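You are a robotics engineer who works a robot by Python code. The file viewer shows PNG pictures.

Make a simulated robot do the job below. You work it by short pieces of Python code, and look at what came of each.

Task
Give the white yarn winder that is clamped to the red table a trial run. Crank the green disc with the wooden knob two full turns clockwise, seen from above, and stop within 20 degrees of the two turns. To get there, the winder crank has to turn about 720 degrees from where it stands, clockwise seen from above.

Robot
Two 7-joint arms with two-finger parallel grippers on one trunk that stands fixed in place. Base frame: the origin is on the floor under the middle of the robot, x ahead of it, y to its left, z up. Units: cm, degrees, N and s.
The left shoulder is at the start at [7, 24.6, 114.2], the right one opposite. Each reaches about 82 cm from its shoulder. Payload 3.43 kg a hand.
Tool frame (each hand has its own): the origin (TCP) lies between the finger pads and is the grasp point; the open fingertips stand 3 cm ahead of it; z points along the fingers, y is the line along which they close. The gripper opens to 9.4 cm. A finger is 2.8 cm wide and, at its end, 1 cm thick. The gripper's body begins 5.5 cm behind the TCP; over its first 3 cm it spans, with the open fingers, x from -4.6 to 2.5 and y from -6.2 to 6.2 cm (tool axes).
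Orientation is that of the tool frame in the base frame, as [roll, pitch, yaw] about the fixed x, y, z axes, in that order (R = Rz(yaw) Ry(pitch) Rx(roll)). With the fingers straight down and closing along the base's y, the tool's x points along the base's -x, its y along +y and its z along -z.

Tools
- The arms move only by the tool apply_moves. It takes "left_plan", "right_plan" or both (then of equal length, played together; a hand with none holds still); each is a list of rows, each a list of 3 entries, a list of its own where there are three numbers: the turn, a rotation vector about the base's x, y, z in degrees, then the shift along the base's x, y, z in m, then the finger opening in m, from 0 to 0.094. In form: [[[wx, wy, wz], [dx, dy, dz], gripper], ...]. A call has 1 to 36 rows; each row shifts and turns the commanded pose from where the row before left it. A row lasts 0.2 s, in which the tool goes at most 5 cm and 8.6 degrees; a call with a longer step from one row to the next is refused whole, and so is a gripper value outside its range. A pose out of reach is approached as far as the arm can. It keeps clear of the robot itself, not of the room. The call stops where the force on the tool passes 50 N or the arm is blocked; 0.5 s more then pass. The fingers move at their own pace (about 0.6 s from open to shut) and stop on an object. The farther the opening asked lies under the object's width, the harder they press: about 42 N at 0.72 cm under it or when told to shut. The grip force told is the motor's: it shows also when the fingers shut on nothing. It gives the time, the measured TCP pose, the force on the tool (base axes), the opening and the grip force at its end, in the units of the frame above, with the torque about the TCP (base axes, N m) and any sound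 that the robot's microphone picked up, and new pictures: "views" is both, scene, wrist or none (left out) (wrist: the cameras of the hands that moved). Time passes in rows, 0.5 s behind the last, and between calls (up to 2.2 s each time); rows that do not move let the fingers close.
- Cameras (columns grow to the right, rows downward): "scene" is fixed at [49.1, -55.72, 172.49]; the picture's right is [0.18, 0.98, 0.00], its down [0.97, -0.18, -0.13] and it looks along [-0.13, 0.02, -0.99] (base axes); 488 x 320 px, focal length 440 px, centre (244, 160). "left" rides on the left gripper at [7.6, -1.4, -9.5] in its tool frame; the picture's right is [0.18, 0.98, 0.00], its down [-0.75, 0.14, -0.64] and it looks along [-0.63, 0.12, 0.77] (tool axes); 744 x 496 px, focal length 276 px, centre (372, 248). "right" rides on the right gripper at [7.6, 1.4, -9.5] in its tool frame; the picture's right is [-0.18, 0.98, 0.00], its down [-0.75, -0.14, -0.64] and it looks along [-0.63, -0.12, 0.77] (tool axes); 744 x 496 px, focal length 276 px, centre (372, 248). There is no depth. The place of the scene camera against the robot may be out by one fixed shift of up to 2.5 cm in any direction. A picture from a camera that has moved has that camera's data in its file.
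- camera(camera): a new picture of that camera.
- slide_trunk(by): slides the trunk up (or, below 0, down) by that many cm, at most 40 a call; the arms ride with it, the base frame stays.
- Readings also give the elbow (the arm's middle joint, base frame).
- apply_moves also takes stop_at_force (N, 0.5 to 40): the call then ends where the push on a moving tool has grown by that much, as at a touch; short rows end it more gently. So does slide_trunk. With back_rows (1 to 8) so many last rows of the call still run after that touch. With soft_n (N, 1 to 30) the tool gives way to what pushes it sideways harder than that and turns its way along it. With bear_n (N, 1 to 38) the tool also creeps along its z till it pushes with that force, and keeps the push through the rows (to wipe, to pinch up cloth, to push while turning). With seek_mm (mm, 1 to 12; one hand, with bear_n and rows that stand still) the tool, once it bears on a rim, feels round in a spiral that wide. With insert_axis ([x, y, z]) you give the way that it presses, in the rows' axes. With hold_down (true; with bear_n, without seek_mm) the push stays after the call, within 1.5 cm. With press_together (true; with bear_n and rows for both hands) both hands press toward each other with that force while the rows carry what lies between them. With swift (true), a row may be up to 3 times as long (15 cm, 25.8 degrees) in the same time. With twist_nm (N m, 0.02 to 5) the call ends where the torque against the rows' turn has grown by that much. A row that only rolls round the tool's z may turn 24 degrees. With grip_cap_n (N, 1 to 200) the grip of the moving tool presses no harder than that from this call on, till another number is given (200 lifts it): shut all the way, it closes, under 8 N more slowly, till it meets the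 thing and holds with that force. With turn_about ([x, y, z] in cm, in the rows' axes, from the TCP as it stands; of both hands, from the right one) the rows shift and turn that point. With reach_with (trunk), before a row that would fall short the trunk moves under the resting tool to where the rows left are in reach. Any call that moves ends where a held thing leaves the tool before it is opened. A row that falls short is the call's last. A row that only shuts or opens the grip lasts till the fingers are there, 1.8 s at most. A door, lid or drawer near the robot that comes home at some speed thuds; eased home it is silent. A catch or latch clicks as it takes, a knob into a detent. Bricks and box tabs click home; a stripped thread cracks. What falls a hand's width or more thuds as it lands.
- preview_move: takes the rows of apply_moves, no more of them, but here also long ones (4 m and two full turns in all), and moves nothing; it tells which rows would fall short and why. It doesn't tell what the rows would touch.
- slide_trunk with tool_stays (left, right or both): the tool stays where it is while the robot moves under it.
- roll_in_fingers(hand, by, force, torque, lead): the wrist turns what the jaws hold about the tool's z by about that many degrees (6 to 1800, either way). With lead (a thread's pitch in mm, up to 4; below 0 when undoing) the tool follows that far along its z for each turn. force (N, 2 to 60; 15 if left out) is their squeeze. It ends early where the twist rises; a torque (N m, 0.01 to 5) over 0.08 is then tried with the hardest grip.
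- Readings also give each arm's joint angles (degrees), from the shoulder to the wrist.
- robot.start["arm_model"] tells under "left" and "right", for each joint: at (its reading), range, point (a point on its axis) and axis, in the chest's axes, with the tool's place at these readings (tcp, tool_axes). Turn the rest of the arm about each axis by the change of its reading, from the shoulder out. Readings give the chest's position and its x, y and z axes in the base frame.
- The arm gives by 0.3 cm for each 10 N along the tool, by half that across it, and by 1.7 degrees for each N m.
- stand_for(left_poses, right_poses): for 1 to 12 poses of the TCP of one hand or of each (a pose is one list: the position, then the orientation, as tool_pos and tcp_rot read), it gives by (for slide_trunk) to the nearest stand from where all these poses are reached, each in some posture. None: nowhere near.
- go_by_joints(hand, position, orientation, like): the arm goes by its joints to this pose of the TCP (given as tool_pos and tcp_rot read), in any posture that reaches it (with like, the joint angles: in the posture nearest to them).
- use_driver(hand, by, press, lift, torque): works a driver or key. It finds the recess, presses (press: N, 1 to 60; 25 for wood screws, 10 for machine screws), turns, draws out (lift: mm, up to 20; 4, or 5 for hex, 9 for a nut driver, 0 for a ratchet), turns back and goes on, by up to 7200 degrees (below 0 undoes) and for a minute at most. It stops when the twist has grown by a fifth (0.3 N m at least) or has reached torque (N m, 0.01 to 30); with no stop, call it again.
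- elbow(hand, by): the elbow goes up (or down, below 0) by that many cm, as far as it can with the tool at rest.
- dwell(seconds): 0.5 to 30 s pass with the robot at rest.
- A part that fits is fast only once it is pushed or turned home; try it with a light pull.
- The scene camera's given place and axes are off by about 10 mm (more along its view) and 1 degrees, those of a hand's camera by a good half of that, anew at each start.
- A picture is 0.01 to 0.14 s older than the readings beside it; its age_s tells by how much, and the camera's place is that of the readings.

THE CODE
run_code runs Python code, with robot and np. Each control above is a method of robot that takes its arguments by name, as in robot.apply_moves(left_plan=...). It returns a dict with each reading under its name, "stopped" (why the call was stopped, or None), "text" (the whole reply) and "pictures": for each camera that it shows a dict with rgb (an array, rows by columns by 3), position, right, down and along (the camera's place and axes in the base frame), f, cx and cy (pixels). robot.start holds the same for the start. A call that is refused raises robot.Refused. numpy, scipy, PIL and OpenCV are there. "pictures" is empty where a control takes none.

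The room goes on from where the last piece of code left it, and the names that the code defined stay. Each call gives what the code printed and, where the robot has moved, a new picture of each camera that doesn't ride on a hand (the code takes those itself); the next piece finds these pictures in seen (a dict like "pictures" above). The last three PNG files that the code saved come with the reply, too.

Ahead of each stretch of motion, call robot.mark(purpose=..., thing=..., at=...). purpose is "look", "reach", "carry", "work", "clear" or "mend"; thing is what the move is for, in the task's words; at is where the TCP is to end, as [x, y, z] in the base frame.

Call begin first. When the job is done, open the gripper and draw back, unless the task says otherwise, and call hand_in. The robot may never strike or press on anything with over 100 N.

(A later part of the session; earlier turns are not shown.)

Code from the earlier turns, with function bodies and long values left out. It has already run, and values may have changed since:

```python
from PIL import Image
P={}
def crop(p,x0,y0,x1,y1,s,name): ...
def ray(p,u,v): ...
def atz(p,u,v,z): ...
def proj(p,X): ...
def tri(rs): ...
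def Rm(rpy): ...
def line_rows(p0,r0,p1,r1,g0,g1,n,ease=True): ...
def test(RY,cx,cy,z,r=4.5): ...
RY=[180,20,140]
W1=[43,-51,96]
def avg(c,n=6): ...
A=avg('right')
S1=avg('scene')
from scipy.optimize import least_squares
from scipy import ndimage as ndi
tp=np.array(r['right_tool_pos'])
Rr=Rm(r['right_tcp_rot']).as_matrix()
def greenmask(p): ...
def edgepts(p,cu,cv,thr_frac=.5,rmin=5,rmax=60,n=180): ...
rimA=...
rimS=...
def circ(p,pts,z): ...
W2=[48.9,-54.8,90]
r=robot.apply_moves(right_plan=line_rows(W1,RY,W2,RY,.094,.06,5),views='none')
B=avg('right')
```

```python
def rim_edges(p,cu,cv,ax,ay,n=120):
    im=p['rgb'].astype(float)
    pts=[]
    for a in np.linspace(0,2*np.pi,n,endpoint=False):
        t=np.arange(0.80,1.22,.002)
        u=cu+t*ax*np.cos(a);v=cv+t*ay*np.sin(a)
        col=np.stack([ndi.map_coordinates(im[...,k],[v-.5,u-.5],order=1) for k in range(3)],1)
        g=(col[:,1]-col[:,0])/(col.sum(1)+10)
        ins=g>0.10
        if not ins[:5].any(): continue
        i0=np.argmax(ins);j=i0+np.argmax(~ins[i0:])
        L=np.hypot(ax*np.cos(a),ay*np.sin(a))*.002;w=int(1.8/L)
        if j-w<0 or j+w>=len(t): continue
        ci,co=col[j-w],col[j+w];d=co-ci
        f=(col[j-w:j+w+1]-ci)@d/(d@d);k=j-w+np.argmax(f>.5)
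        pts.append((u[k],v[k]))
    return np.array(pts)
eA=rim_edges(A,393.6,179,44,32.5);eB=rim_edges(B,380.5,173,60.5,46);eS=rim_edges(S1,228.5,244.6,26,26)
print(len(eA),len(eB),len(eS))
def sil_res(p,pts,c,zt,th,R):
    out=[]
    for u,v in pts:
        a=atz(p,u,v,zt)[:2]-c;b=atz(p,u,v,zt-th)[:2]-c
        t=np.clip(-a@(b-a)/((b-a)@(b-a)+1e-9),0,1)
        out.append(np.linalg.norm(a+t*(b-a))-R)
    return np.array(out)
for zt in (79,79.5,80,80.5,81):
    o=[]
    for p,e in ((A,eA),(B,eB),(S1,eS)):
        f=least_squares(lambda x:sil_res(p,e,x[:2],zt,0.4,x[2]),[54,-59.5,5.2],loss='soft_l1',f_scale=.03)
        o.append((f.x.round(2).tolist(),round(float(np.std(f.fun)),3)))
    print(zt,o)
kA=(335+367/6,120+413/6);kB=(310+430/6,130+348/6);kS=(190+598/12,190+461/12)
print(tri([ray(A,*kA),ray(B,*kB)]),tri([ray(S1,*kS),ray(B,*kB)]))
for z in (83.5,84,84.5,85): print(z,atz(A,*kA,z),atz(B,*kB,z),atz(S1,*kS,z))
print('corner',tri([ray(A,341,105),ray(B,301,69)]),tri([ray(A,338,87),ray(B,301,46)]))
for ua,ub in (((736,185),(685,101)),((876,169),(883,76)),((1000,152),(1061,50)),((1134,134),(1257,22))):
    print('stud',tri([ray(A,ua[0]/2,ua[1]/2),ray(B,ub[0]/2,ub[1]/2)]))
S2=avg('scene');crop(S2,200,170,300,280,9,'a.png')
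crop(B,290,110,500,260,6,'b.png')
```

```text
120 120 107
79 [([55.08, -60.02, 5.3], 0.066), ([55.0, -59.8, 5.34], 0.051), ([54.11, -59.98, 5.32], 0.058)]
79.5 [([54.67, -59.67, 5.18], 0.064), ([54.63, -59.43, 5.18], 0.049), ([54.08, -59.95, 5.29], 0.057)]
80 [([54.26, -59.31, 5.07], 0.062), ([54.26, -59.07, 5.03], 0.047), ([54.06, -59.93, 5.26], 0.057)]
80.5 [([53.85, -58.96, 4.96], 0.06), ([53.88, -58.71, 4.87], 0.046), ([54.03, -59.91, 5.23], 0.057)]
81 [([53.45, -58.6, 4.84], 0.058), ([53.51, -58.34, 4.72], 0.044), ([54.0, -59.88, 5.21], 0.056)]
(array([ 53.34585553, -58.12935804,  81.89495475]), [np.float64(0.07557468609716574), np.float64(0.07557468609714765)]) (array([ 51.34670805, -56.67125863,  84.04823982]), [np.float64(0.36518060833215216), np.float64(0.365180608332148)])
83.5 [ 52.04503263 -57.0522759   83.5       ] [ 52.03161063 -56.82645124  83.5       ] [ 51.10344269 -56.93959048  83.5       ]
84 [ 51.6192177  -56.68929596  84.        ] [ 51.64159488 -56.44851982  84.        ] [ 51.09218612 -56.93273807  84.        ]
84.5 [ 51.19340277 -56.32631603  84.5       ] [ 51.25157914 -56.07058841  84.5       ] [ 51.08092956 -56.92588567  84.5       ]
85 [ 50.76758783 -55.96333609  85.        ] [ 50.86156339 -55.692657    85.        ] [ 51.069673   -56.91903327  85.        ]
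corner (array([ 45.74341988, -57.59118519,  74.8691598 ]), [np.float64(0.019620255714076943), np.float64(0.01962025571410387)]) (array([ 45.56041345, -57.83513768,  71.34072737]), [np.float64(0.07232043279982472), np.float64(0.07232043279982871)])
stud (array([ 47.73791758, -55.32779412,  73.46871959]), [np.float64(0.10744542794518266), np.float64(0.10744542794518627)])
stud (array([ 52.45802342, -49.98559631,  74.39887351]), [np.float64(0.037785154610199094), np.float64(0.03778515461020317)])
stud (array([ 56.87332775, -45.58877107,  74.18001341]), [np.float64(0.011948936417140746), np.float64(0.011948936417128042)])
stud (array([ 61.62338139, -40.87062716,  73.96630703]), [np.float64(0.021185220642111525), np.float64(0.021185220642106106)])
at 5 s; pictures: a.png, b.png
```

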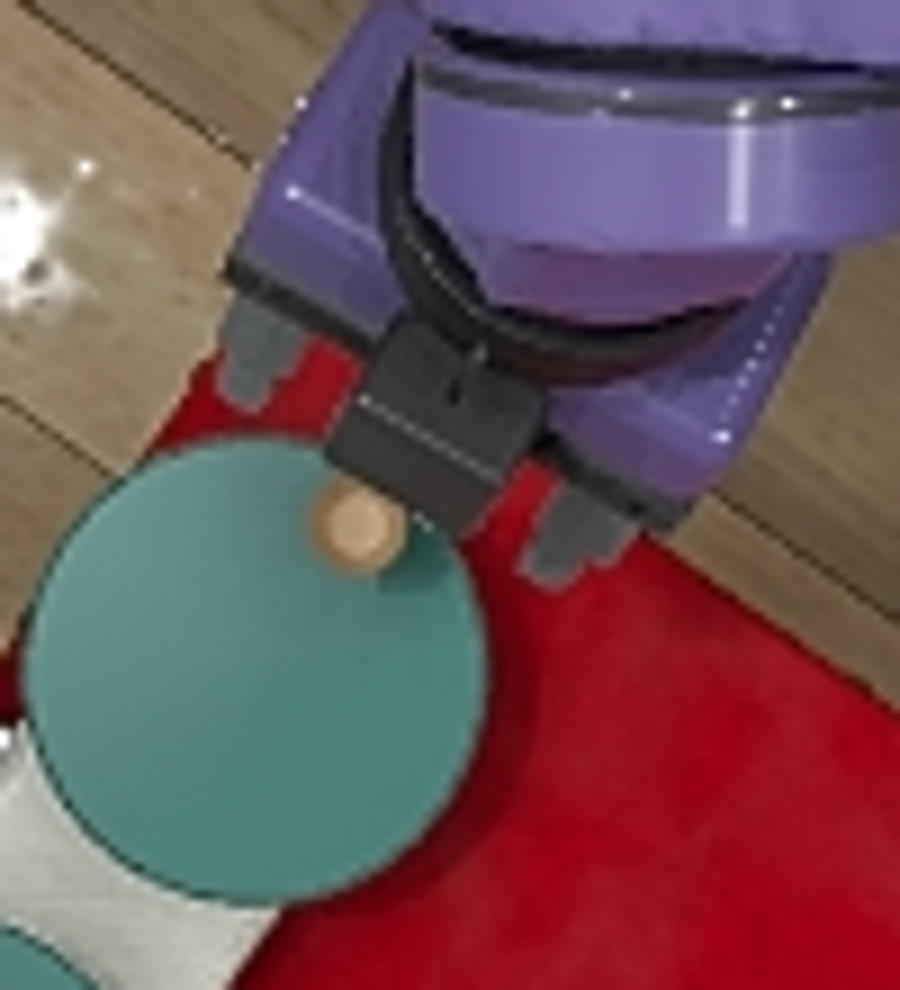

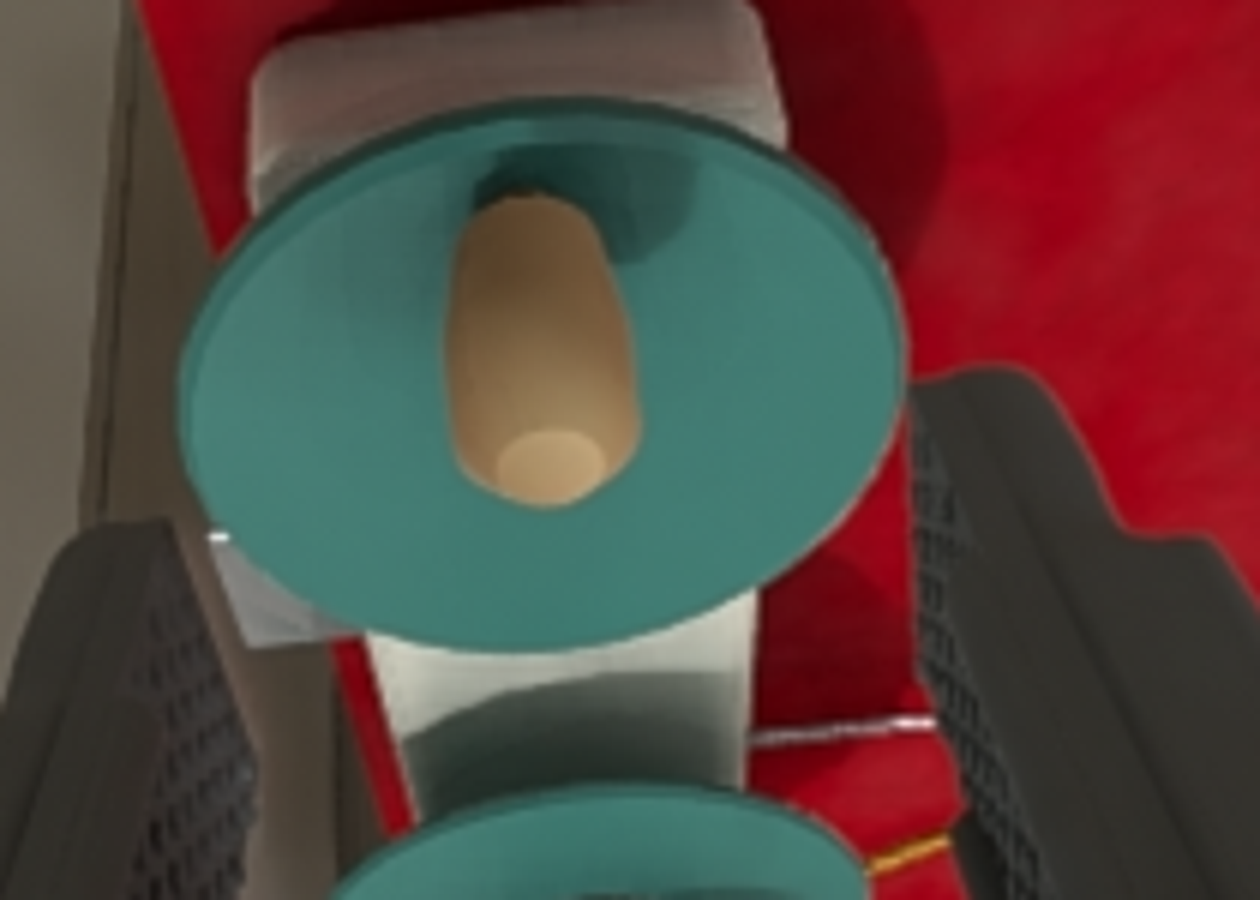

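```python
tp=np.array(r['right_tool_pos']);Rr=Rm(r['right_tcp_rot']).as_matrix()
for sg,uv in ((-1,(200+245/9,170+402/9)),(1,(200+552/9,170+582/9))):
    X=tp+Rr@np.array([0,sg*3.45,3.0]);print(X.round(2),proj(S2,X).round(1),np.round(uv,1),(atz(S2,*uv,X[2])-X).round(2))
from PIL import ImageDraw
x0,y0,x1,y1,sc=260,110,520,330,5
im=Image.fromarray(B['rgb']).crop((x0,y0,x1,y1)).resize(((x1-x0)*sc,(y1-y0)*sc),Image.BICUBIC);d=ImageDraw.Draw(im)
def dot(d,p,X,x0,y0,sc,col):
    u,v=(proj(p,X)-[x0,y0])*sc;d.ellipse((u-3,v-3,u+3,v+3),fill=col)
for sg in (-1,1):
    for xx in (-1.4,-.7,0,.7,1.4):
        for zz in (3,1.5,0):
            dot(d,B,tp+Rr@np.array([xx,sg*2.99,zz]),x0,y0,sc,'yellow' if xx==0 else 'cyan')
for z,rad in ((79.6,.75),(82.7,1.1),(83.7,.6)):
    for a in np.linspace(0,6.28,24):
        dot(d,B,[51.7+rad*np.cos(a),-56.52+rad*np.sin(a),z],x0,y0,sc,'blue')
im.save('a.png')
# finger tip inner corners in the hand picture -> tool frame at z=3
for uv in ((290+168/6,110+521/6),(290+912/6,110+385/6)):
    o,dv=ray(B,*uv);o=Rr.T@(o-tp);dv=Rr.T@dv;print((o+dv*(3-o[2])/dv[2]).round(2))
print('knob in tool frame',Rr.T@(np.array([51.7,-56.52,83.7])-tp))
```

```text
[ 47.34 -57.99  87.5 ] [230.7 210.5] [227.2 214.7] [ 0.67 -0.8   0.  ]
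[ 51.79 -52.71  87.5 ] [262.  228.4] [261.3 234.7] [ 1.14 -0.35  0.  ]
[ 1.24 -2.5   3.  ]
[1.34 3.67 3.  ]
knob in tool frame [-0.96775934  0.48224281  7.37806097]
at 5 s; pictures: a.png
```

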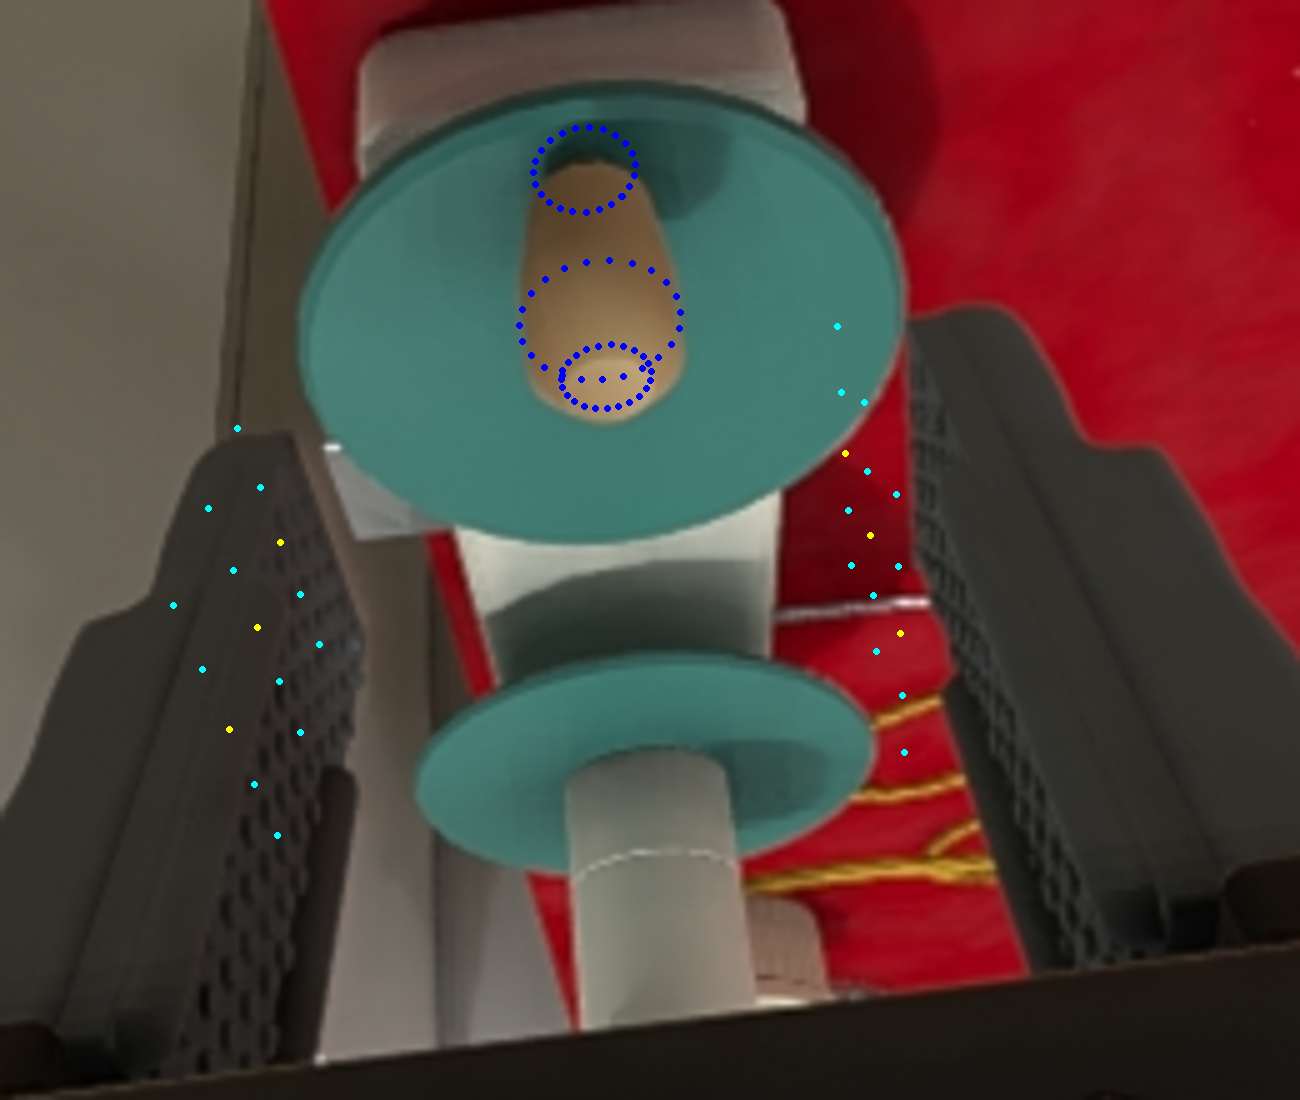

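```python
W3=[50.9,-56.8,83.5]
robot.mark(purpose='reach',thing='wooden knob of the winder crank',at=W3)
r=robot.apply_moves(right_plan=line_rows(W2,RY,W3,RY,.06,.04,6),views='none')
print(r['text'])
C=avg('right')
crop(C,260,130,520,340,5,'a.png')
S3=avg('scene');crop(S3,180,180,300,300,8,'b.png')
```

```text
time_s: 7.4
left_tool_pos: [49.07, -7.49, 96.79]
left_tcp_rot: [-180.0, 0.0, -179.8]
left_contact_force: [0.1, -0.2, 0.1]
left_torque: [0.0, 0.01, 0.02]
left_finger_gap: 9.37
left_finger_force: 0.0
left_joint angles: [112.3, -0.8, 65.4, 75.9, 93.4, 87.3, -138.0]
left_elbow: [34.07, 21.73, 124.18]
right_tool_pos: [50.88, -56.75, 83.76]
right_tcp_rot: [179.9, 19.8, 139.9]
right_contact_force: [-0.1, 0.6, -0.8]
right_torque: [0.04, 0.0, -0.02]
right_finger_gap: 3.98
right_finger_force: 0.1
right_joint angles: [108.8, 2.1, -47.7, 86.7, -110.3, 41.3, 124.5]
right_elbow: [34.97, -27.91, 121.51]
right joints allow a turn about the tool's z of: [50.0, -330.0]
trunk travel left (down, up): [-72.2, 11.8]
chest position: [-0.05, -0.11, 114.27]
chest axes: [[1.0, 0.0, -0.0002], [0.0, 1.0, 0.0002], [0.0002, -0.0002, 1.0]]
at 7 s; pictures: scene, a.png, b.png
```

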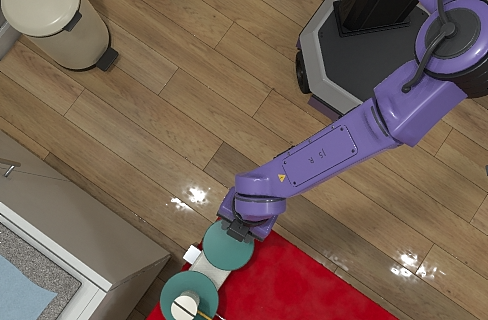

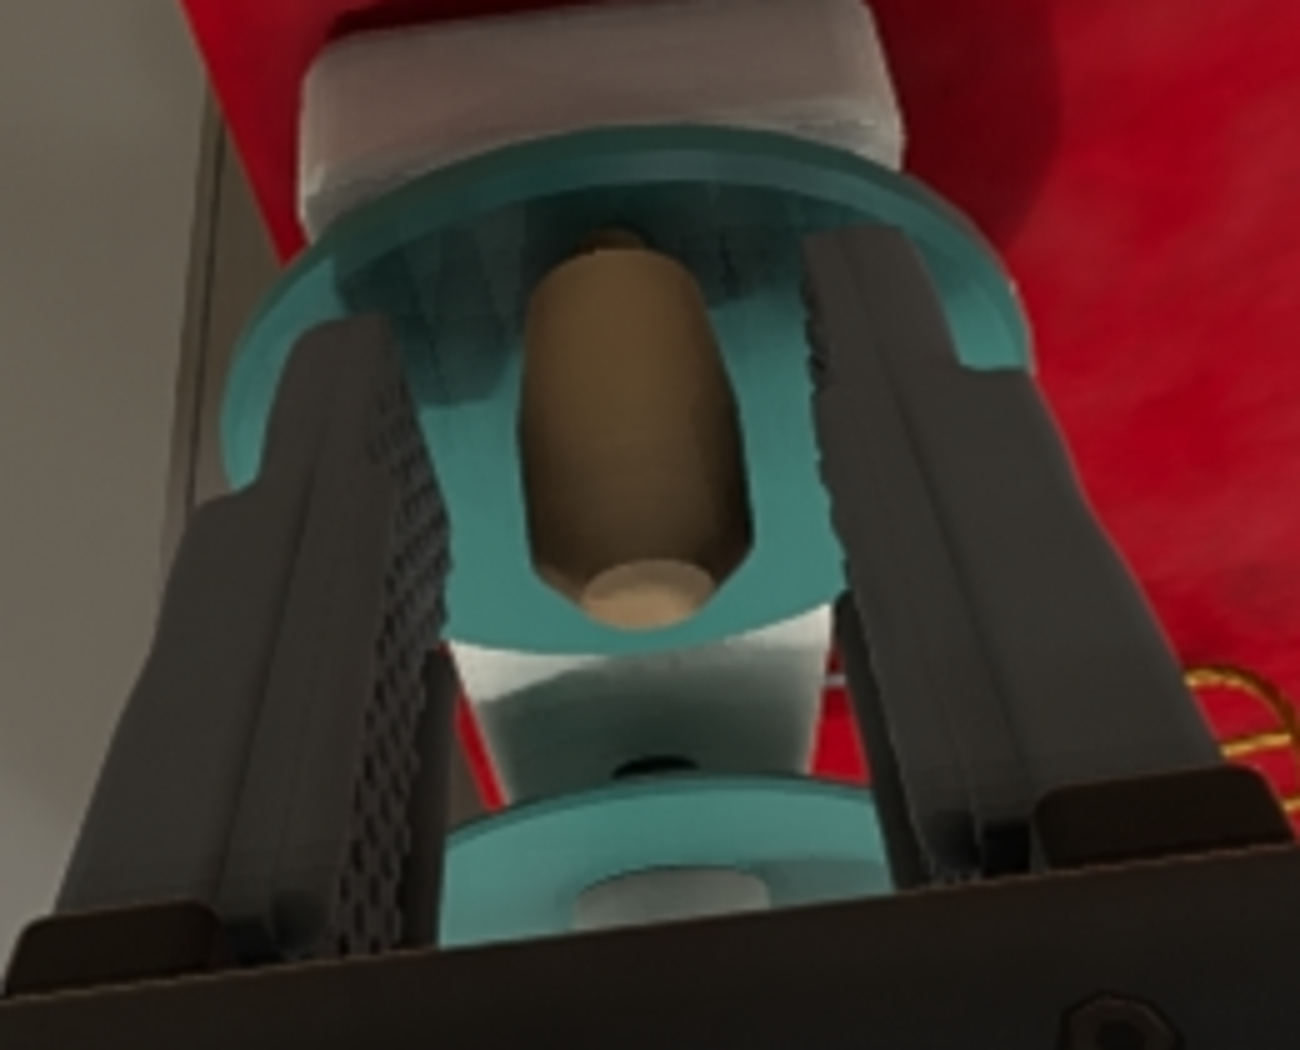

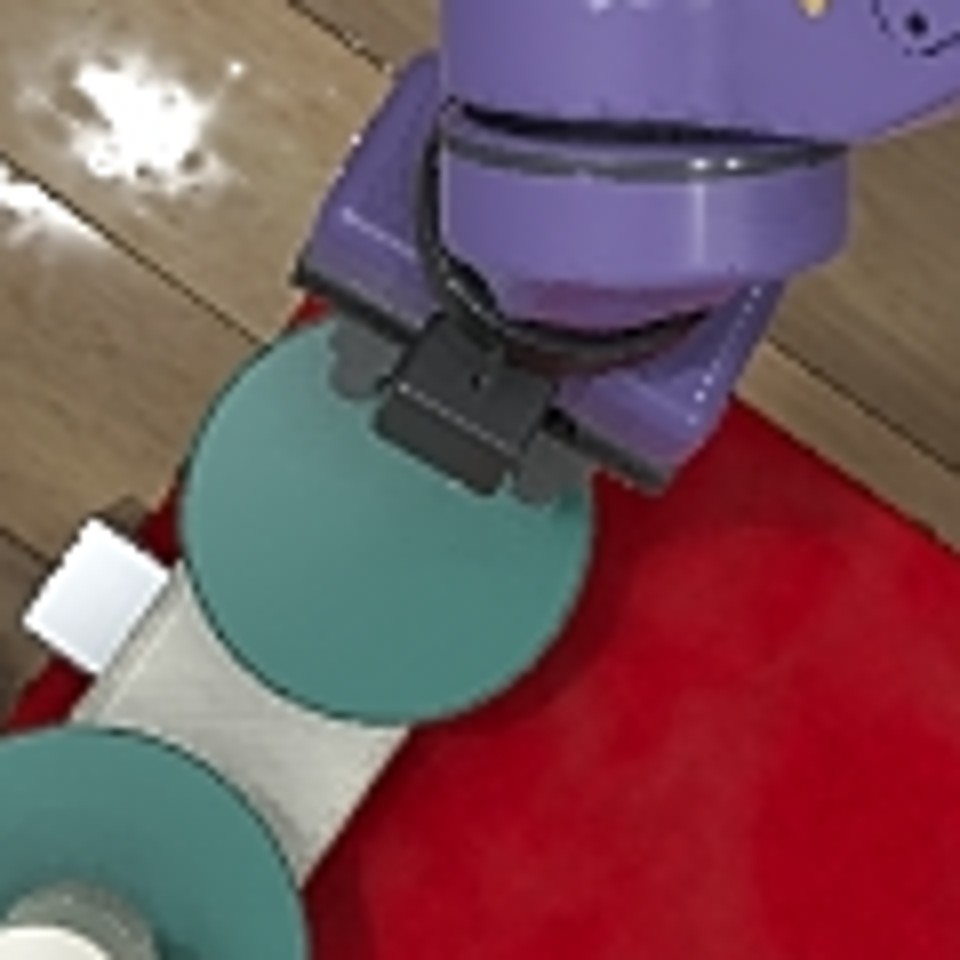

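```python
kC=(260+648/5,130+594/5)
print('knob top',tri([ray(B,*kB),ray(C,*kC)]),tri([ray(A,*kA),ray(C,*kC)]))
rimC=np.array([(220,430),(232,370),(265,310),(330,235),(420,178),(520,142),(650,123),(780,135),(890,172),(970,230),(1015,295),(1031,360),(830,606),(740,638),(640,652),(540,652),(455,640)])/5+[260,130]
for zt in (79,79.5,80):
    f=least_squares(lambda x:sil_res(C,rimC,x[:2],zt,0.4,x[2]),[54,-59.5,5.2]);print(zt,f.x.round(2),np.std(f.fun))
robot.mark(purpose='reach',thing='wooden knob of the winder crank',at=W3)
r=robot.apply_moves(right_plan=[[[0,0,0],[0,0,0],0.0]],grip_cap_n=20,views='none')
print(r['text'])
D=avg('right')
crop(D,260,130,520,340,5,'a.png')
```

```text
knob top (array([ 51.48136281, -56.31336009,  84.19314161]), [np.float64(0.014447122891642577), np.float64(0.014447122891645668)]) (array([ 51.80137037, -56.74458375,  83.86858744]), [np.float64(0.0782559503103115), np.float64(0.07825595031032684)])
79 [ 55.3  -60.07   5.56] 0.06154247804879304
79.5 [ 54.8  -59.59   5.3 ] 0.056426456165397494
80 [ 54.3  -59.11   5.05] 0.051451044344364594
time_s: 9.1
left_tool_pos: [49.07, -7.48, 96.79]
left_tcp_rot: [-180.0, 0.0, -179.8]
left_contact_force: [0.9, 0.1, -0.3]
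left_mean force: [0.13, -0.08, 0.03]
left_torque: [0.03, -0.03, 0.01]
left_finger_gap: 9.37
left_finger_force: 0.1
left_joint angles: [112.3, -0.8, 65.4, 75.9, 93.4, 87.3, -138.0]
left_elbow: [34.07, 21.73, 124.18]
right_tool_pos: [50.87, -56.74, 83.72]
right_tcp_rot: [179.8, 19.7, 140.2]
right_contact_force: [0.7, 0.9, 1.0]
right_mean force: [0.37, 0.15, 0.46]
right_torque: [-0.13, 0.16, -0.03]
right_finger_gap: 2.18
right_finger_force: 17.0
right_joint angles: [108.8, 2.2, -47.7, 86.7, -110.2, 41.4, 124.3]
right_elbow: [34.97, -27.91, 121.51]
right joints allow a turn about the tool's z of: [50.0, -330.0]
trunk travel left (down, up): [-72.2, 11.8]
chest position: [-0.05, -0.1, 114.27]
chest axes: [[1.0, 0.0, -0.0002], [0.0, 1.0, 0.0], [0.0002, 0.0, 1.0]]
at 9 s; pictures: scene, a.png
```

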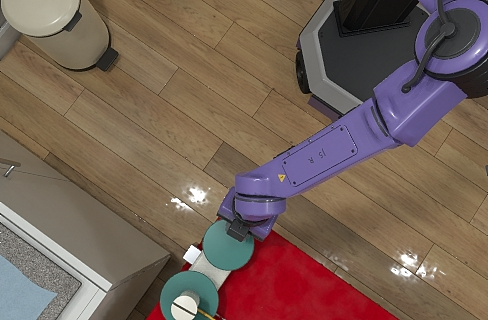

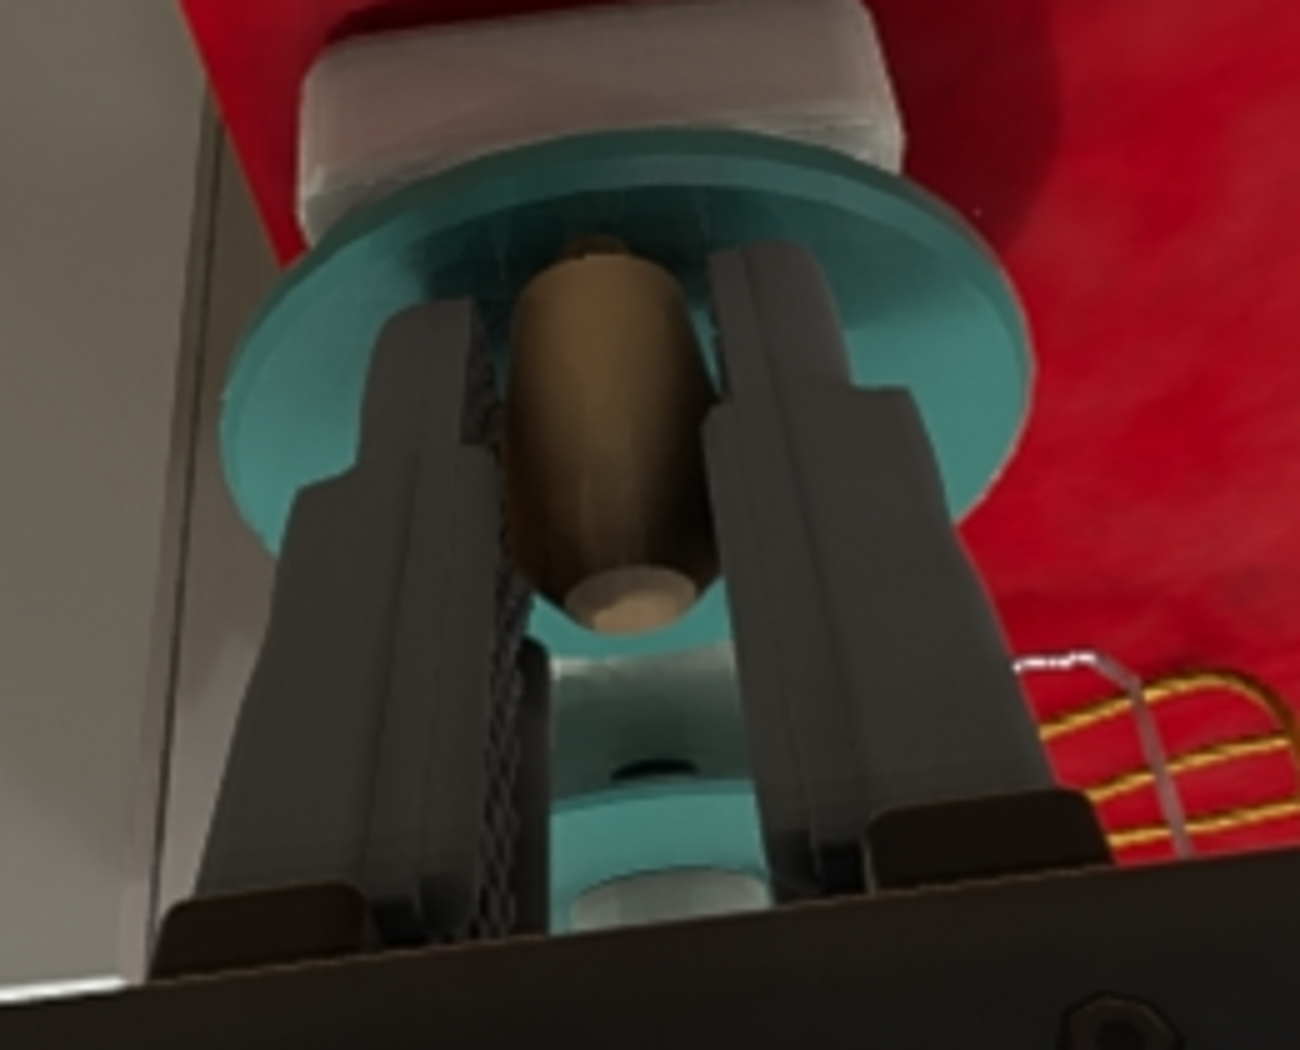

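```python
Rc=4.2;ang=137.0
cen=np.array(W3[:2])-Rc*np.array([np.cos(np.radians(ang)),np.sin(np.radians(ang))])
cmd=np.array(W3,float)
print(cen)
def arc_rows(a0,a1,step=12,ramp=True,cen_to=None,R_to=None):
    n=int(round(abs(a1-a0)/step))
    w=np.ones(n+ (2 if ramp else 0))
    if ramp: w[0]=w[-1]=.35;w[1]=w[-2]=.75
    t=np.concatenate([[0],np.cumsum(w)])/w.sum()
    pts=[]
    for tt in t:
        a=np.radians(a0+(a1-a0)*tt);b=min(1,tt*abs(a1-a0)/60)
        c=cen if cen_to is None else cen+(np.array(cen_to)-cen)*b
        R=Rc if R_to is None else Rc+(R_to-Rc)*b
        pts.append(c+R*np.array([np.cos(a),np.sin(a)]))
    pts=np.array(pts)
    return [[[0,0,0],[float(d[0]/100),float(d[1]/100),0],0.0] for d in np.diff(pts,axis=0)],pts[-1]
rows,end=arc_rows(ang,ang-120)
robot.mark(purpose='work',thing='winder crank (green disc with the wooden knob)',at=[float(end[0]),float(end[1]),W3[2]])
r=robot.apply_moves(right_plan=rows,views='none');ang-=120
print(end);print(r['text'])
E=avg('right',3)
crop(E,220,60,560,340,4,'a.png')
S4=avg('scene',3);crop(S4,150,180,300,320,7,'b.png')
```

```text
[ 53.97168555 -59.66439311]
[ 57.98816552 -58.43643195]
time_s: 12.1
left_tool_pos: [48.98, -7.3, 96.87]
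left_tcp_rot: [-180.0, 0.0, -179.8]
left_contact_force: [0.2, 0.5, 0.0]
left_torque: [0.01, 0.0, -0.01]
left_finger_gap: 9.37
left_finger_force: 0.1
left_joint angles: [112.3, -0.7, 65.4, 76.0, 93.4, 87.3, -137.9]
left_elbow: [34.32, 21.74, 124.1]
right_tool_pos: [57.89, -58.09, 83.84]
right_tcp_rot: [-179.8, 19.8, 139.5]
right_contact_force: [-3.4, 5.9, -0.1]
right_torque: [0.01, 0.13, -0.25]
right_finger_gap: 2.17
right_finger_force: 22.0
right_joint angles: [97.7, 4.4, -54.2, 64.6, -119.0, 50.5, 141.4]
right_elbow: [35.67, -29.05, 116.09]
right joints allow a turn about the tool's z of: [30.0, -330.0]
trunk travel left (down, up): [-72.2, 11.8]
chest position: [0.08, 0.02, 114.3]
chest axes: [[1.0, 0.0004, 0.0004], [-0.0004, 1.0, -0.0007], [-0.0004, 0.0007, 1.0]]
at 13 s; pictures: scene, a.png, b.png
```

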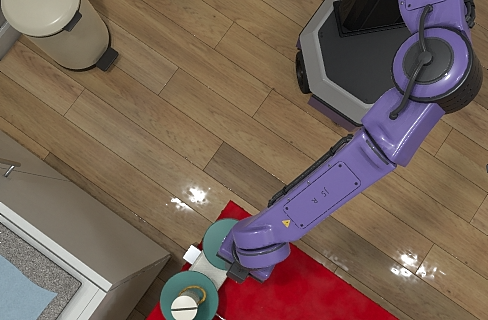

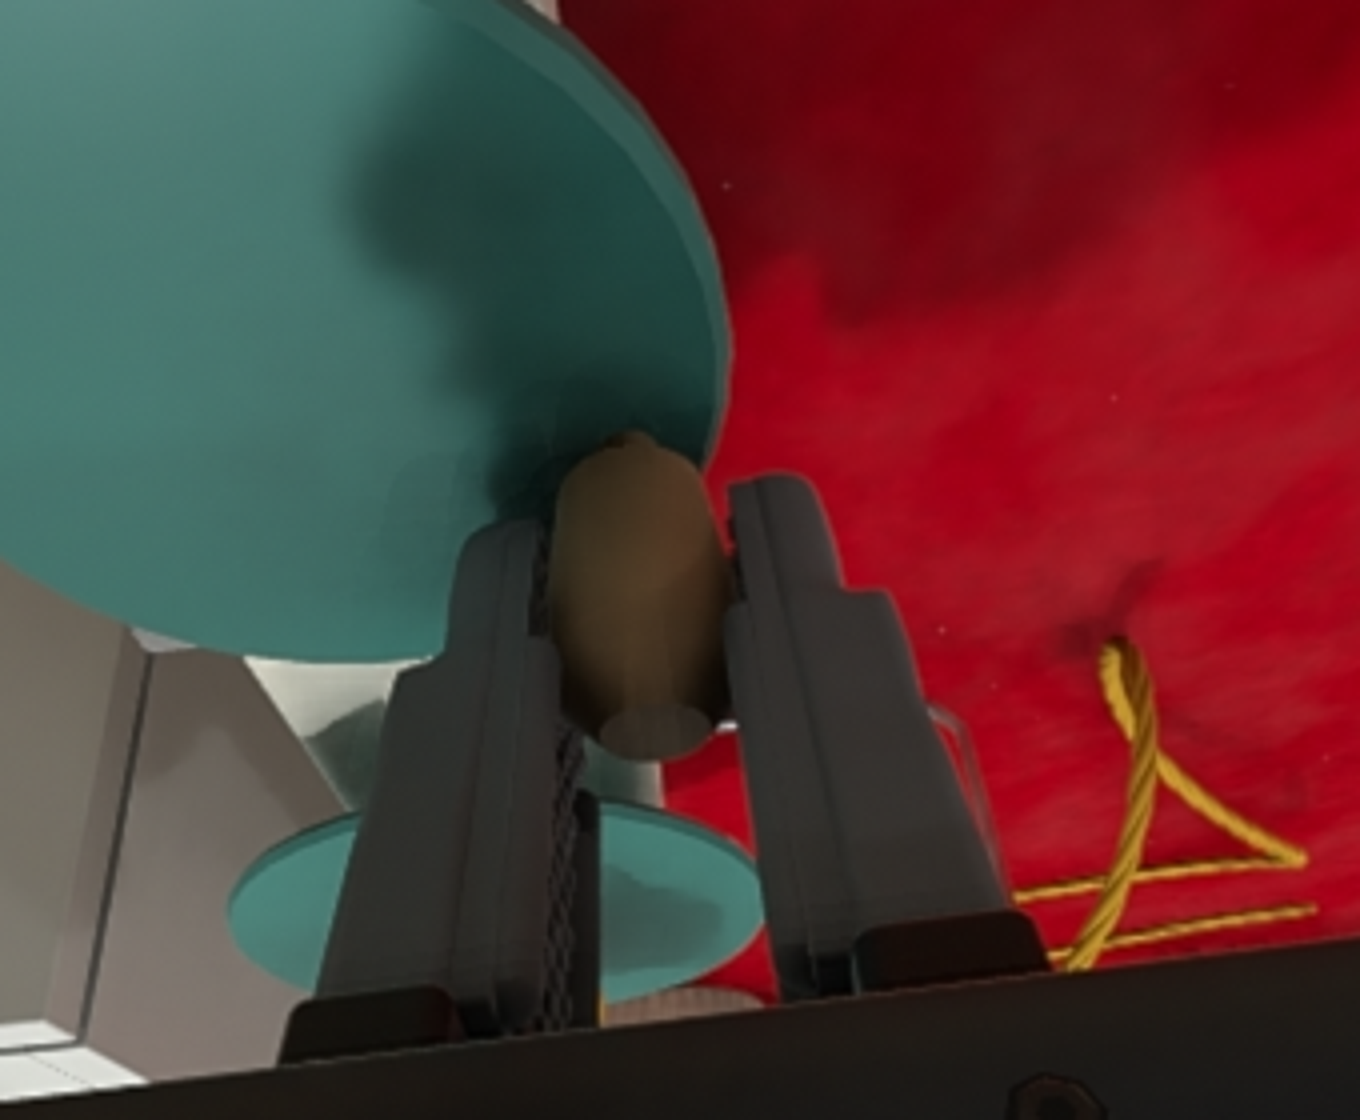

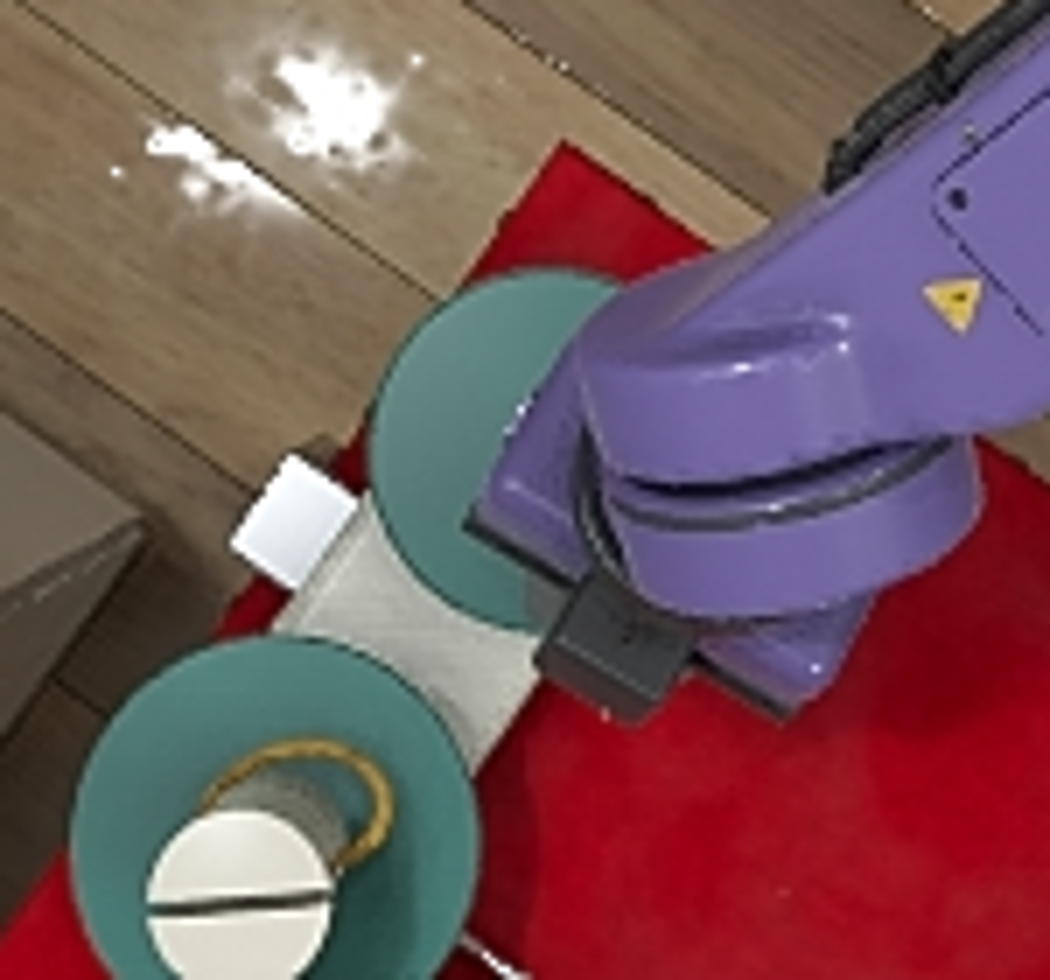

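```python
kD=(260+630/5,130+598/5);kE=(220+655/4,60+732/4)
ZT=84.15
KD=atz(D,*kD,ZT);KE=atz(E,*kE,ZT);KC=atz(C,*kC,ZT)
rimE=np.array([(545,15),(600,60),(660,140),(705,230),(730,330),(728,410),(0,560),(80,608),(180,643),(280,660),(380,662)])/4+[220,60]
rimD=rimC+[0,.6]
for nm,p,rim,K in (('C',C,rimC,KC),('D',D,rimD,KD),('E',E,rimE,KE)):
    f=least_squares(lambda x:sil_res(p,rim,x[:2],79.7,0.4,5.2),[54,-59.5]);v=K[:2]-f.x
    print(nm,f.x.round(2),np.std(f.fun).round(3),K.round(2),np.hypot(*v).round(2),np.degrees(np.arctan2(v[1],v[0])).round(1))
tp=np.array(r['right_tool_pos']);Rr=Rm(r['right_tcp_rot']).as_matrix()
print(Rr.T@(KE-tp), Rm([179.8,19.7,140.2]).as_matrix().T@(KD-np.array([50.87,-56.74,83.72])))
rows,end=arc_rows(ang,ang-240)
print(robot.preview_move(right_plan=rows)['text'])
```

```text
C [ 54.6 -59.4] 0.054 [ 51.53 -56.38  84.15] 4.31 135.5
D [ 54.6  -59.39] 0.058 [ 51.38 -56.46  84.15] 4.35 137.7
E [ 54.37 -59.38] 0.041 [ 57.72 -57.22  84.15] 3.99 32.8
[ 0.54363324  0.54795594 -0.52711446] [-0.34705655  0.54693755 -0.3305609 ]
every row is in reach
at 13 s; pictures: scene
```

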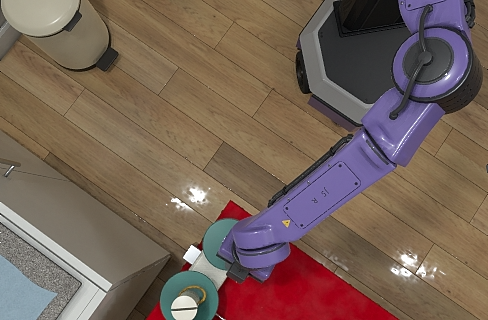

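```python
from scipy.optimize import fsolve
def sim(N,Ry,Rx,R=4.05,k=25.,mu=.55,tw=4.,rk=1.1,dy=0,ph=0):
    # tool axes: X = toward robot (start side), Y = closing; phi clockwise from start
    th=0;p=np.array([R,0.]);out=[];x=np.array([np.radians(2),0,0])
    for ph_ in np.radians(np.arange(2,720,2)):
        c=np.array([Rx*np.cos(ph_),Ry*np.sin(ph_)+dy])
        def res(z):
            t2=th+z[0];F=z[1:]   # F: force of hand on knob
            pn=c-F/k;K=R*np.array([np.cos(t2),np.sin(t2)]);K0=R*np.array([np.cos(th),np.sin(th)])
            s=(K[0]-K0[0])-(pn[0]-p[0])
            v1=s-rk*z[0];v2=s+rk*z[0]
            N1=max(N-F[1]/2,0);N2=max(N+F[1]/2,0)
            if N1==0:N2=abs(F[1])
            if N2==0:N1=abs(F[1])
            f1=-mu*N1*np.tanh(v1/.01);f2=-mu*N2*np.tanh(v2/.01)
            return [(K[1]-pn[1])*k,F[0]-f1-f2,(K[0]*F[1]-K[1]*F[0]-rk*f1+rk*f2-tw*np.tanh(z[0]/.003))/R]
        f=least_squares(res,x,x_scale=[.01,1,1]);x=f.x
        th+=x[0];p=c-x[1:]/k
        out.append((np.degrees(ph_),np.degrees(th),R*np.cos(th)-p[0],np.hypot(*x[1:])))
    return np.array(out)
for N,Ry,Rx in ((20,4.2,4.2),(20,4.05,4.05),(20,3.9,4.05),(10,4.2,4.2),(10,4.05,4.05),(10,3.9,4.05),(10,4.2,4.05),(6,4.05,4.05)):
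    o=sim(N,Ry,Rx);print(N,Ry,Rx,'off',o[:,2].min().round(2),o[:,2].max().round(2),'at120',o[59].round(2),'Fmax',o[:,3].max().round(1),'end',o[-1,:2].round(1))
```

```text
20 4.2 4.2 off -1.1 1.1 at120 [120.   108.17   0.69   6.44] Fmax 21.0 end [718.  714.1]
20 4.05 4.05 off -1.34 1.34 at120 [120.   104.16   0.94  10.74] Fmax 28.3 end [718.  714.8]
20 3.9 4.05 off -1.47 1.49 at120 [120.   102.41   1.1   14.51] Fmax 31.5 end [718. 715.]
10 4.2 4.2 off -0.86 0.86 at120 [120.   111.5    0.54   3.78] Fmax 13.7 end [718.  715.6]
10 4.05 4.05 off -1.04 1.04 at120 [120.   106.28   0.89   9.51] Fmax 19.3 end [718.  715.7]
10 3.9 4.05 off -1.2 1.2 at120 [120.   103.66   1.11  13.99] Fmax 20.7 end [718.  715.7]
10 4.2 4.05 off -0.87 0.87 at120 [120.   110.19   0.56   4.4 ] Fmax 15.7 end [718.  715.6]
6 4.05 4.05 off -0.98 0.98 at120 [120.   107.21   0.87   9.09] Fmax 16.2 end [718.  716.4]
at 13 s; pictures: none, as the robot has not moved
```

```python
def sim2(N,Ry,A,wd,R=4.05,k=25.,mu=.55,tw=4.,rk=1.1,dy=0,Rn=4.05):
    th=0;p=np.array([R,0.]);out=[];x=np.array([np.radians(2),0,0])
    for ph_ in np.radians(np.arange(2,560,2)):
        b=min(1,ph_/np.radians(60))
        c=np.array([Rn*np.cos(ph_)+(R-Rn)+b*A*np.tanh(np.cos(ph_)/wd)/np.tanh(1/wd),Ry*np.sin(ph_)+dy*b])
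        def res(z):
            t2=th+z[0];F=z[1:]
            pn=c-F/k;K=R*np.array([np.cos(t2),np.sin(t2)]);K0=R*np.array([np.cos(th),np.sin(th)])
            s=(K[0]-K0[0])-(pn[0]-p[0])
            v1=s-rk*z[0];v2=s+rk*z[0]
            N1=max(N-F[1]/2,0);N2=max(N+F[1]/2,0)
            if N1==0:N2=abs(F[1])
            if N2==0:N1=abs(F[1])
            f1=-mu*N1*np.tanh(v1/.01);f2=-mu*N2*np.tanh(v2/.01)
            return [(K[1]-pn[1])*k,F[0]-f1-f2,(K[0]*F[1]-K[1]*F[0]-rk*f1+rk*f2-tw*np.tanh(z[0]/.003))/R]
        f=least_squares(res,x,x_scale=[.01,1,1]);x=f.x
        th+=x[0];p=c-x[1:]/k
        out.append((np.degrees(ph_),np.degrees(th),R*np.cos(th)-p[0],np.hypot(*x[1:])))
    return np.array(out)[90:]
for N,Ry,A,wd in ((12,4.2,.15,5),(12,4.2,.55,5),(12,4.2,.55,.5),(12,4.3,.55,.5),(12,4.2,.7,.5),(20,4.2,.7,.5),(12,4.3,.7,.5)):
    s=[]
    for R,dy in ((4.0,0),(4.05,.15),(4.2,0)):
        o=sim2(N,Ry,A,wd,R=R,dy=dy);s.append((round(o[:,2].min(),2),round(o[:,2].max(),2),round(o[:,3].max(),1)))
    print(N,Ry,A,wd,[tuple(map(float,q)) for q in s])
```

```text
12 4.2 0.15 5 [(-0.77, 0.87, 12.7), (-1.04, 0.57, 18.3), (-1.19, 0.89, 19.6)]
12 4.2 0.55 5 [(-0.84, 0.94, 8.4), (-1.1, 0.76, 14.5), (-1.25, 0.95, 15.6)]
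12 4.2 0.55 0.5 [(-0.81, 0.91, 7.5), (-1.03, 0.74, 12.3), (-1.17, 0.87, 13.1)]
12 4.3 0.55 0.5 [(-0.72, 0.82, 12.0), (-1.08, 0.68, 20.3), (-1.04, 0.74, 10.7)]
12 4.2 0.7 0.5 [(-0.88, 0.98, 8.9), (-1.01, 0.84, 14.2), (-1.13, 0.83, 10.3)]
20 4.2 0.7 0.5 [(-0.96, 1.06, 9.6), (-1.11, 0.92, 12.7), (-1.23, 0.93, 13.5)]
12 4.3 0.7 0.5 [(-0.83, 0.93, 13.8), (-1.14, 0.82, 21.1), (-1.05, 0.75, 8.6)]
at 13 s; pictures: none, as the robot has not moved
```

```python
import itertools,time
def vsim(path,th0,px0,N,R,k,mu,tw,rk=1.1):
    # path: T x M x 2 ; returns offset e, force, theta
    th=th0+np.zeros(path.shape[1]);px=px0+np.zeros(path.shape[1]);es=[];Fs=[];ths=[]
    for c in path:
        Kx=R*np.cos(th);Ky=R*np.sin(th)
        Fy=k*(c[:,1]-Ky);Fx=k*(c[:,0]-px)
        N1=np.maximum(N-Fy/2,0);N2=np.maximum(N+Fy/2,0)
        N1=np.where(N2==0,abs(Fy),N1);N2=np.where(N1==0,abs(Fy),N2)
        # dth=(v2-v1)/(2r); dpx=-Ky*dth-(v1+v2)/2 ; dKy=Kx*dth
        t1,t2=-1/(2*rk),1/(2*rk)
        a1,a2=-Ky*t1-.5,-Ky*t2-.5;b1,b2=Kx*t1,Kx*t2
        cv=40. # a little viscous damping on the crank
        H11=k*(a1*a1+b1*b1)+cv*t1*t1;H22=k*(a2*a2+b2*b2)+cv*t2*t2;H12=k*(a1*a2+b1*b2)+cv*t1*t2
        g1=Fx*a1+Fy*b1-tw*t1;g2=Fx*a2+Fy*b2-tw*t2
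        l1,l2=mu*N1,mu*N2
        best=np.zeros_like(th);V1=np.zeros_like(th);V2=np.zeros_like(th);det=H11*H22-H12**2
        for s1,s2 in itertools.product((-1,0,1),repeat=2):
            if s1==0 and s2==0: continue
            h1=g1-s1*l1;h2=g2-s2*l2
            if s1==0: v1=0*h1;v2=h2/H22
            elif s2==0: v2=0*h1;v1=h1/H11
            else: v1=(H22*h1-H12*h2)/det;v2=(H11*h2-H12*h1)/det
            En=.5*(H11*v1*v1+2*H12*v1*v2+H22*v2*v2)-g1*v1-g2*v2+l1*abs(v1)+l2*abs(v2)+2*tw*np.maximum(-(t1*v1+t2*v2),0)
            m=En<best;best=np.where(m,En,best);V1=np.where(m,v1,V1);V2=np.where(m,v2,V2)
        th=th+t1*V1+t2*V2;px=px+a1*V1+a2*V2
        es.append(R*np.cos(th)-px);Fs.append(np.hypot(k*(c[:,0]-px),k*(c[:,1]-R*np.sin(th))));ths.append(th)
    return np.array(es),np.array(Fs),np.degrees(np.array(ths))
# identify: first stretch as run
ph=np.radians(np.arange(0,120.1,.5))
for mu,N in ((.55,20),(.8,13.5),(1.0,10.7)):
  for k in (20,50):
    for R in (4.0,4.1,4.2):
        path=np.stack([4.2*np.cos(ph+.04)-4.2+R,4.2*np.sin(ph+.04)],1)[:,None,:]
        e,F,t=vsim(path,.04,R,N,R,k,mu,4.)
        ph2=np.radians(np.arange(0,200.1,.5));path=np.stack([4.2*np.cos(ph2+.04)-4.2+R,4.2*np.sin(ph2+.04)],1)[:,None,:]
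        e2,F2,t2=vsim(path,.04,R,N,R,k,mu,4.)
        print(mu,N,k,R,'now e,F,th',e[-1].round(2),F[-1].round(1),t[-1].round(0),'peak',e2.max().round(2),'at',np.degrees(ph2[e2.argmax()]).round(0),F2.max().round(0))
```

```text
0.55 20 20 4.0 now e,F,th [1.14] [6.9] [106.] peak 1.72 at 154.0 24.0
0.55 20 20 4.1 now e,F,th [1.19] [9.] [104.] peak 1.77 at 154.0 28.0
0.55 20 20 4.2 now e,F,th [1.24] [11.3] [102.] peak 1.81 at 154.0 32.0
0.55 20 50 4.0 now e,F,th [0.7] [5.8] [115.] peak 1.11 at 144.0 27.0
0.55 20 50 4.1 now e,F,th [0.93] [14.8] [110.] peak 1.3 at 142.0 41.0
0.55 20 50 4.2 now e,F,th [1.06] [23.3] [107.] peak 1.46 at 144.0 57.0
0.8 13.5 20 4.0 now e,F,th [0.98] [6.] [109.] peak 1.7 at 160.0 25.0
0.8 13.5 20 4.1 now e,F,th [1.07] [8.1] [106.] peak 1.78 at 160.0 30.0
0.8 13.5 20 4.2 now e,F,th [1.14] [10.6] [104.] peak 1.86 at 160.0 35.0
0.8 13.5 50 4.0 now e,F,th [-0.44] [29.2] [128.] peak 0.55 at 178.0 31.0
0.8 13.5 50 4.1 now e,F,th [0.8] [12.2] [112.] peak 1.36 at 152.0 51.0
0.8 13.5 50 4.2 now e,F,th [0.99] [22.] [108.] peak 1.6 at 156.0 73.0
1.0 10.7 20 4.0 now e,F,th [0.86] [5.4] [110.] peak 1.67 at 164.0 26.0
1.0 10.7 20 4.1 now e,F,th [0.99] [7.5] [108.] peak 1.8 at 164.0 32.0
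1.0 10.7 20 4.2 now e,F,th [1.08] [10.1] [105.] peak 1.91 at 166.0 39.0
1.0 10.7 50 4.0 now e,F,th [-0.41] [28.3] [127.] peak 0.59 at 178.0 41.0
1.0 10.7 50 4.1 now e,F,th [0.7] [10.2] [114.] peak 1.38 at 159.0 56.0
1.0 10.7 50 4.2 now e,F,th [0.94] [21.1] [109.] peak 1.68 at 163.0 83.0
at 13 s; pictures: none, as the robot has not moved
```

```python
SC=np.array([(mu,ns,k,R,dy,tw) for (mu,ns) in ((.55,1),(1.,.55)) for k in (22,45) for R in (4.0,4.15) for dy in (-.1,.1) for tw in (2,7)])
def shape(q,ph):
    # q: ... x 7
    c=np.cos;s=np.sin
    x=(4.07+q[...,0])*c(ph)+q[...,1]*c(3*ph)+q[...,2]*s(3*ph)
    y=(4.07+q[...,3])*s(ph)+q[...,4]*c(ph)+q[...,5]*s(3*ph)+q[...,6]*c(3*ph)
    return x,y
def evalq(Q,N,full=False):
    M=len(Q);S=len(SC);ph=np.radians(np.arange(0,545,1.))
    x,y=shape(Q[None,:,:],ph[:,None])
    path=np.stack([np.repeat(x,S,1),np.repeat(y,S,1)+np.tile(SC[:,4],M)],2)
    T=lambda i:np.tile(SC[:,i],M)
    e,F,t=vsim(path,0.,path[0,:,0],N*T(1),T(3),T(2),T(0),T(5))
    if full: return e,F,t
    em=np.nan_to_num(abs(e[120:]).max(0),nan=9).reshape(M,S);Fm=np.nan_to_num(F[120:].max(0),nan=99).reshape(M,S)
    return em,Fm
rng=np.random.default_rng(0);OPT={}
t0=time.time()
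for N in (5,8,12):
    em,Fm=evalq(np.array([[.13,0,0,.13,0,0,0]]),N);print(N,'circle',em.max().round(2),em.mean().round(2),Fm.max().round(),Fm.mean().round())
    m=np.array([.3,0,0,.1,.2,0,0]);sd=np.array([.25,.1,.1,.15,.3,.1,.1])
    for it in range(12):
        Q=m+sd*rng.standard_normal((60,7));Q[0]=m
        em,Fm=evalq(Q,N);J=.5*em.max(1)+.5*em.mean(1)+.012*Fm.mean(1)+.004*Fm.max(1)
        o=np.argsort(J)[:12];m=Q[o].mean(0);sd=.6*sd+.4*Q[o].std(0)
    em,Fm=evalq(m[None],N);OPT[N]=m
    print(N,m.round(2),em.max().round(2),em.mean().round(2),Fm.max().round(),Fm.mean().round(),time.time()-t0)
```

```text
5 circle 1.88 1.57 79.0 39.0
5 [ 0.82 -0.01 -0.07  0.05  0.28  0.26 -0.02] 1.35 1.23 25.0 13.0 18.239845514297485
8 circle 1.92 1.58 80.0 41.0
8 [ 0.83 -0.03 -0.14  0.01  0.42  0.25  0.05] 1.37 1.23 26.0 14.0 36.92243504524231
12 circle 1.97 1.61 82.0 43.0
12 [ 0.88 -0.08 -0.03  0.01  0.2   0.24 -0.06] 1.37 1.25 24.0 15.0 56.8782844543457
at 13 s; pictures: none, as the robot has not moved
```

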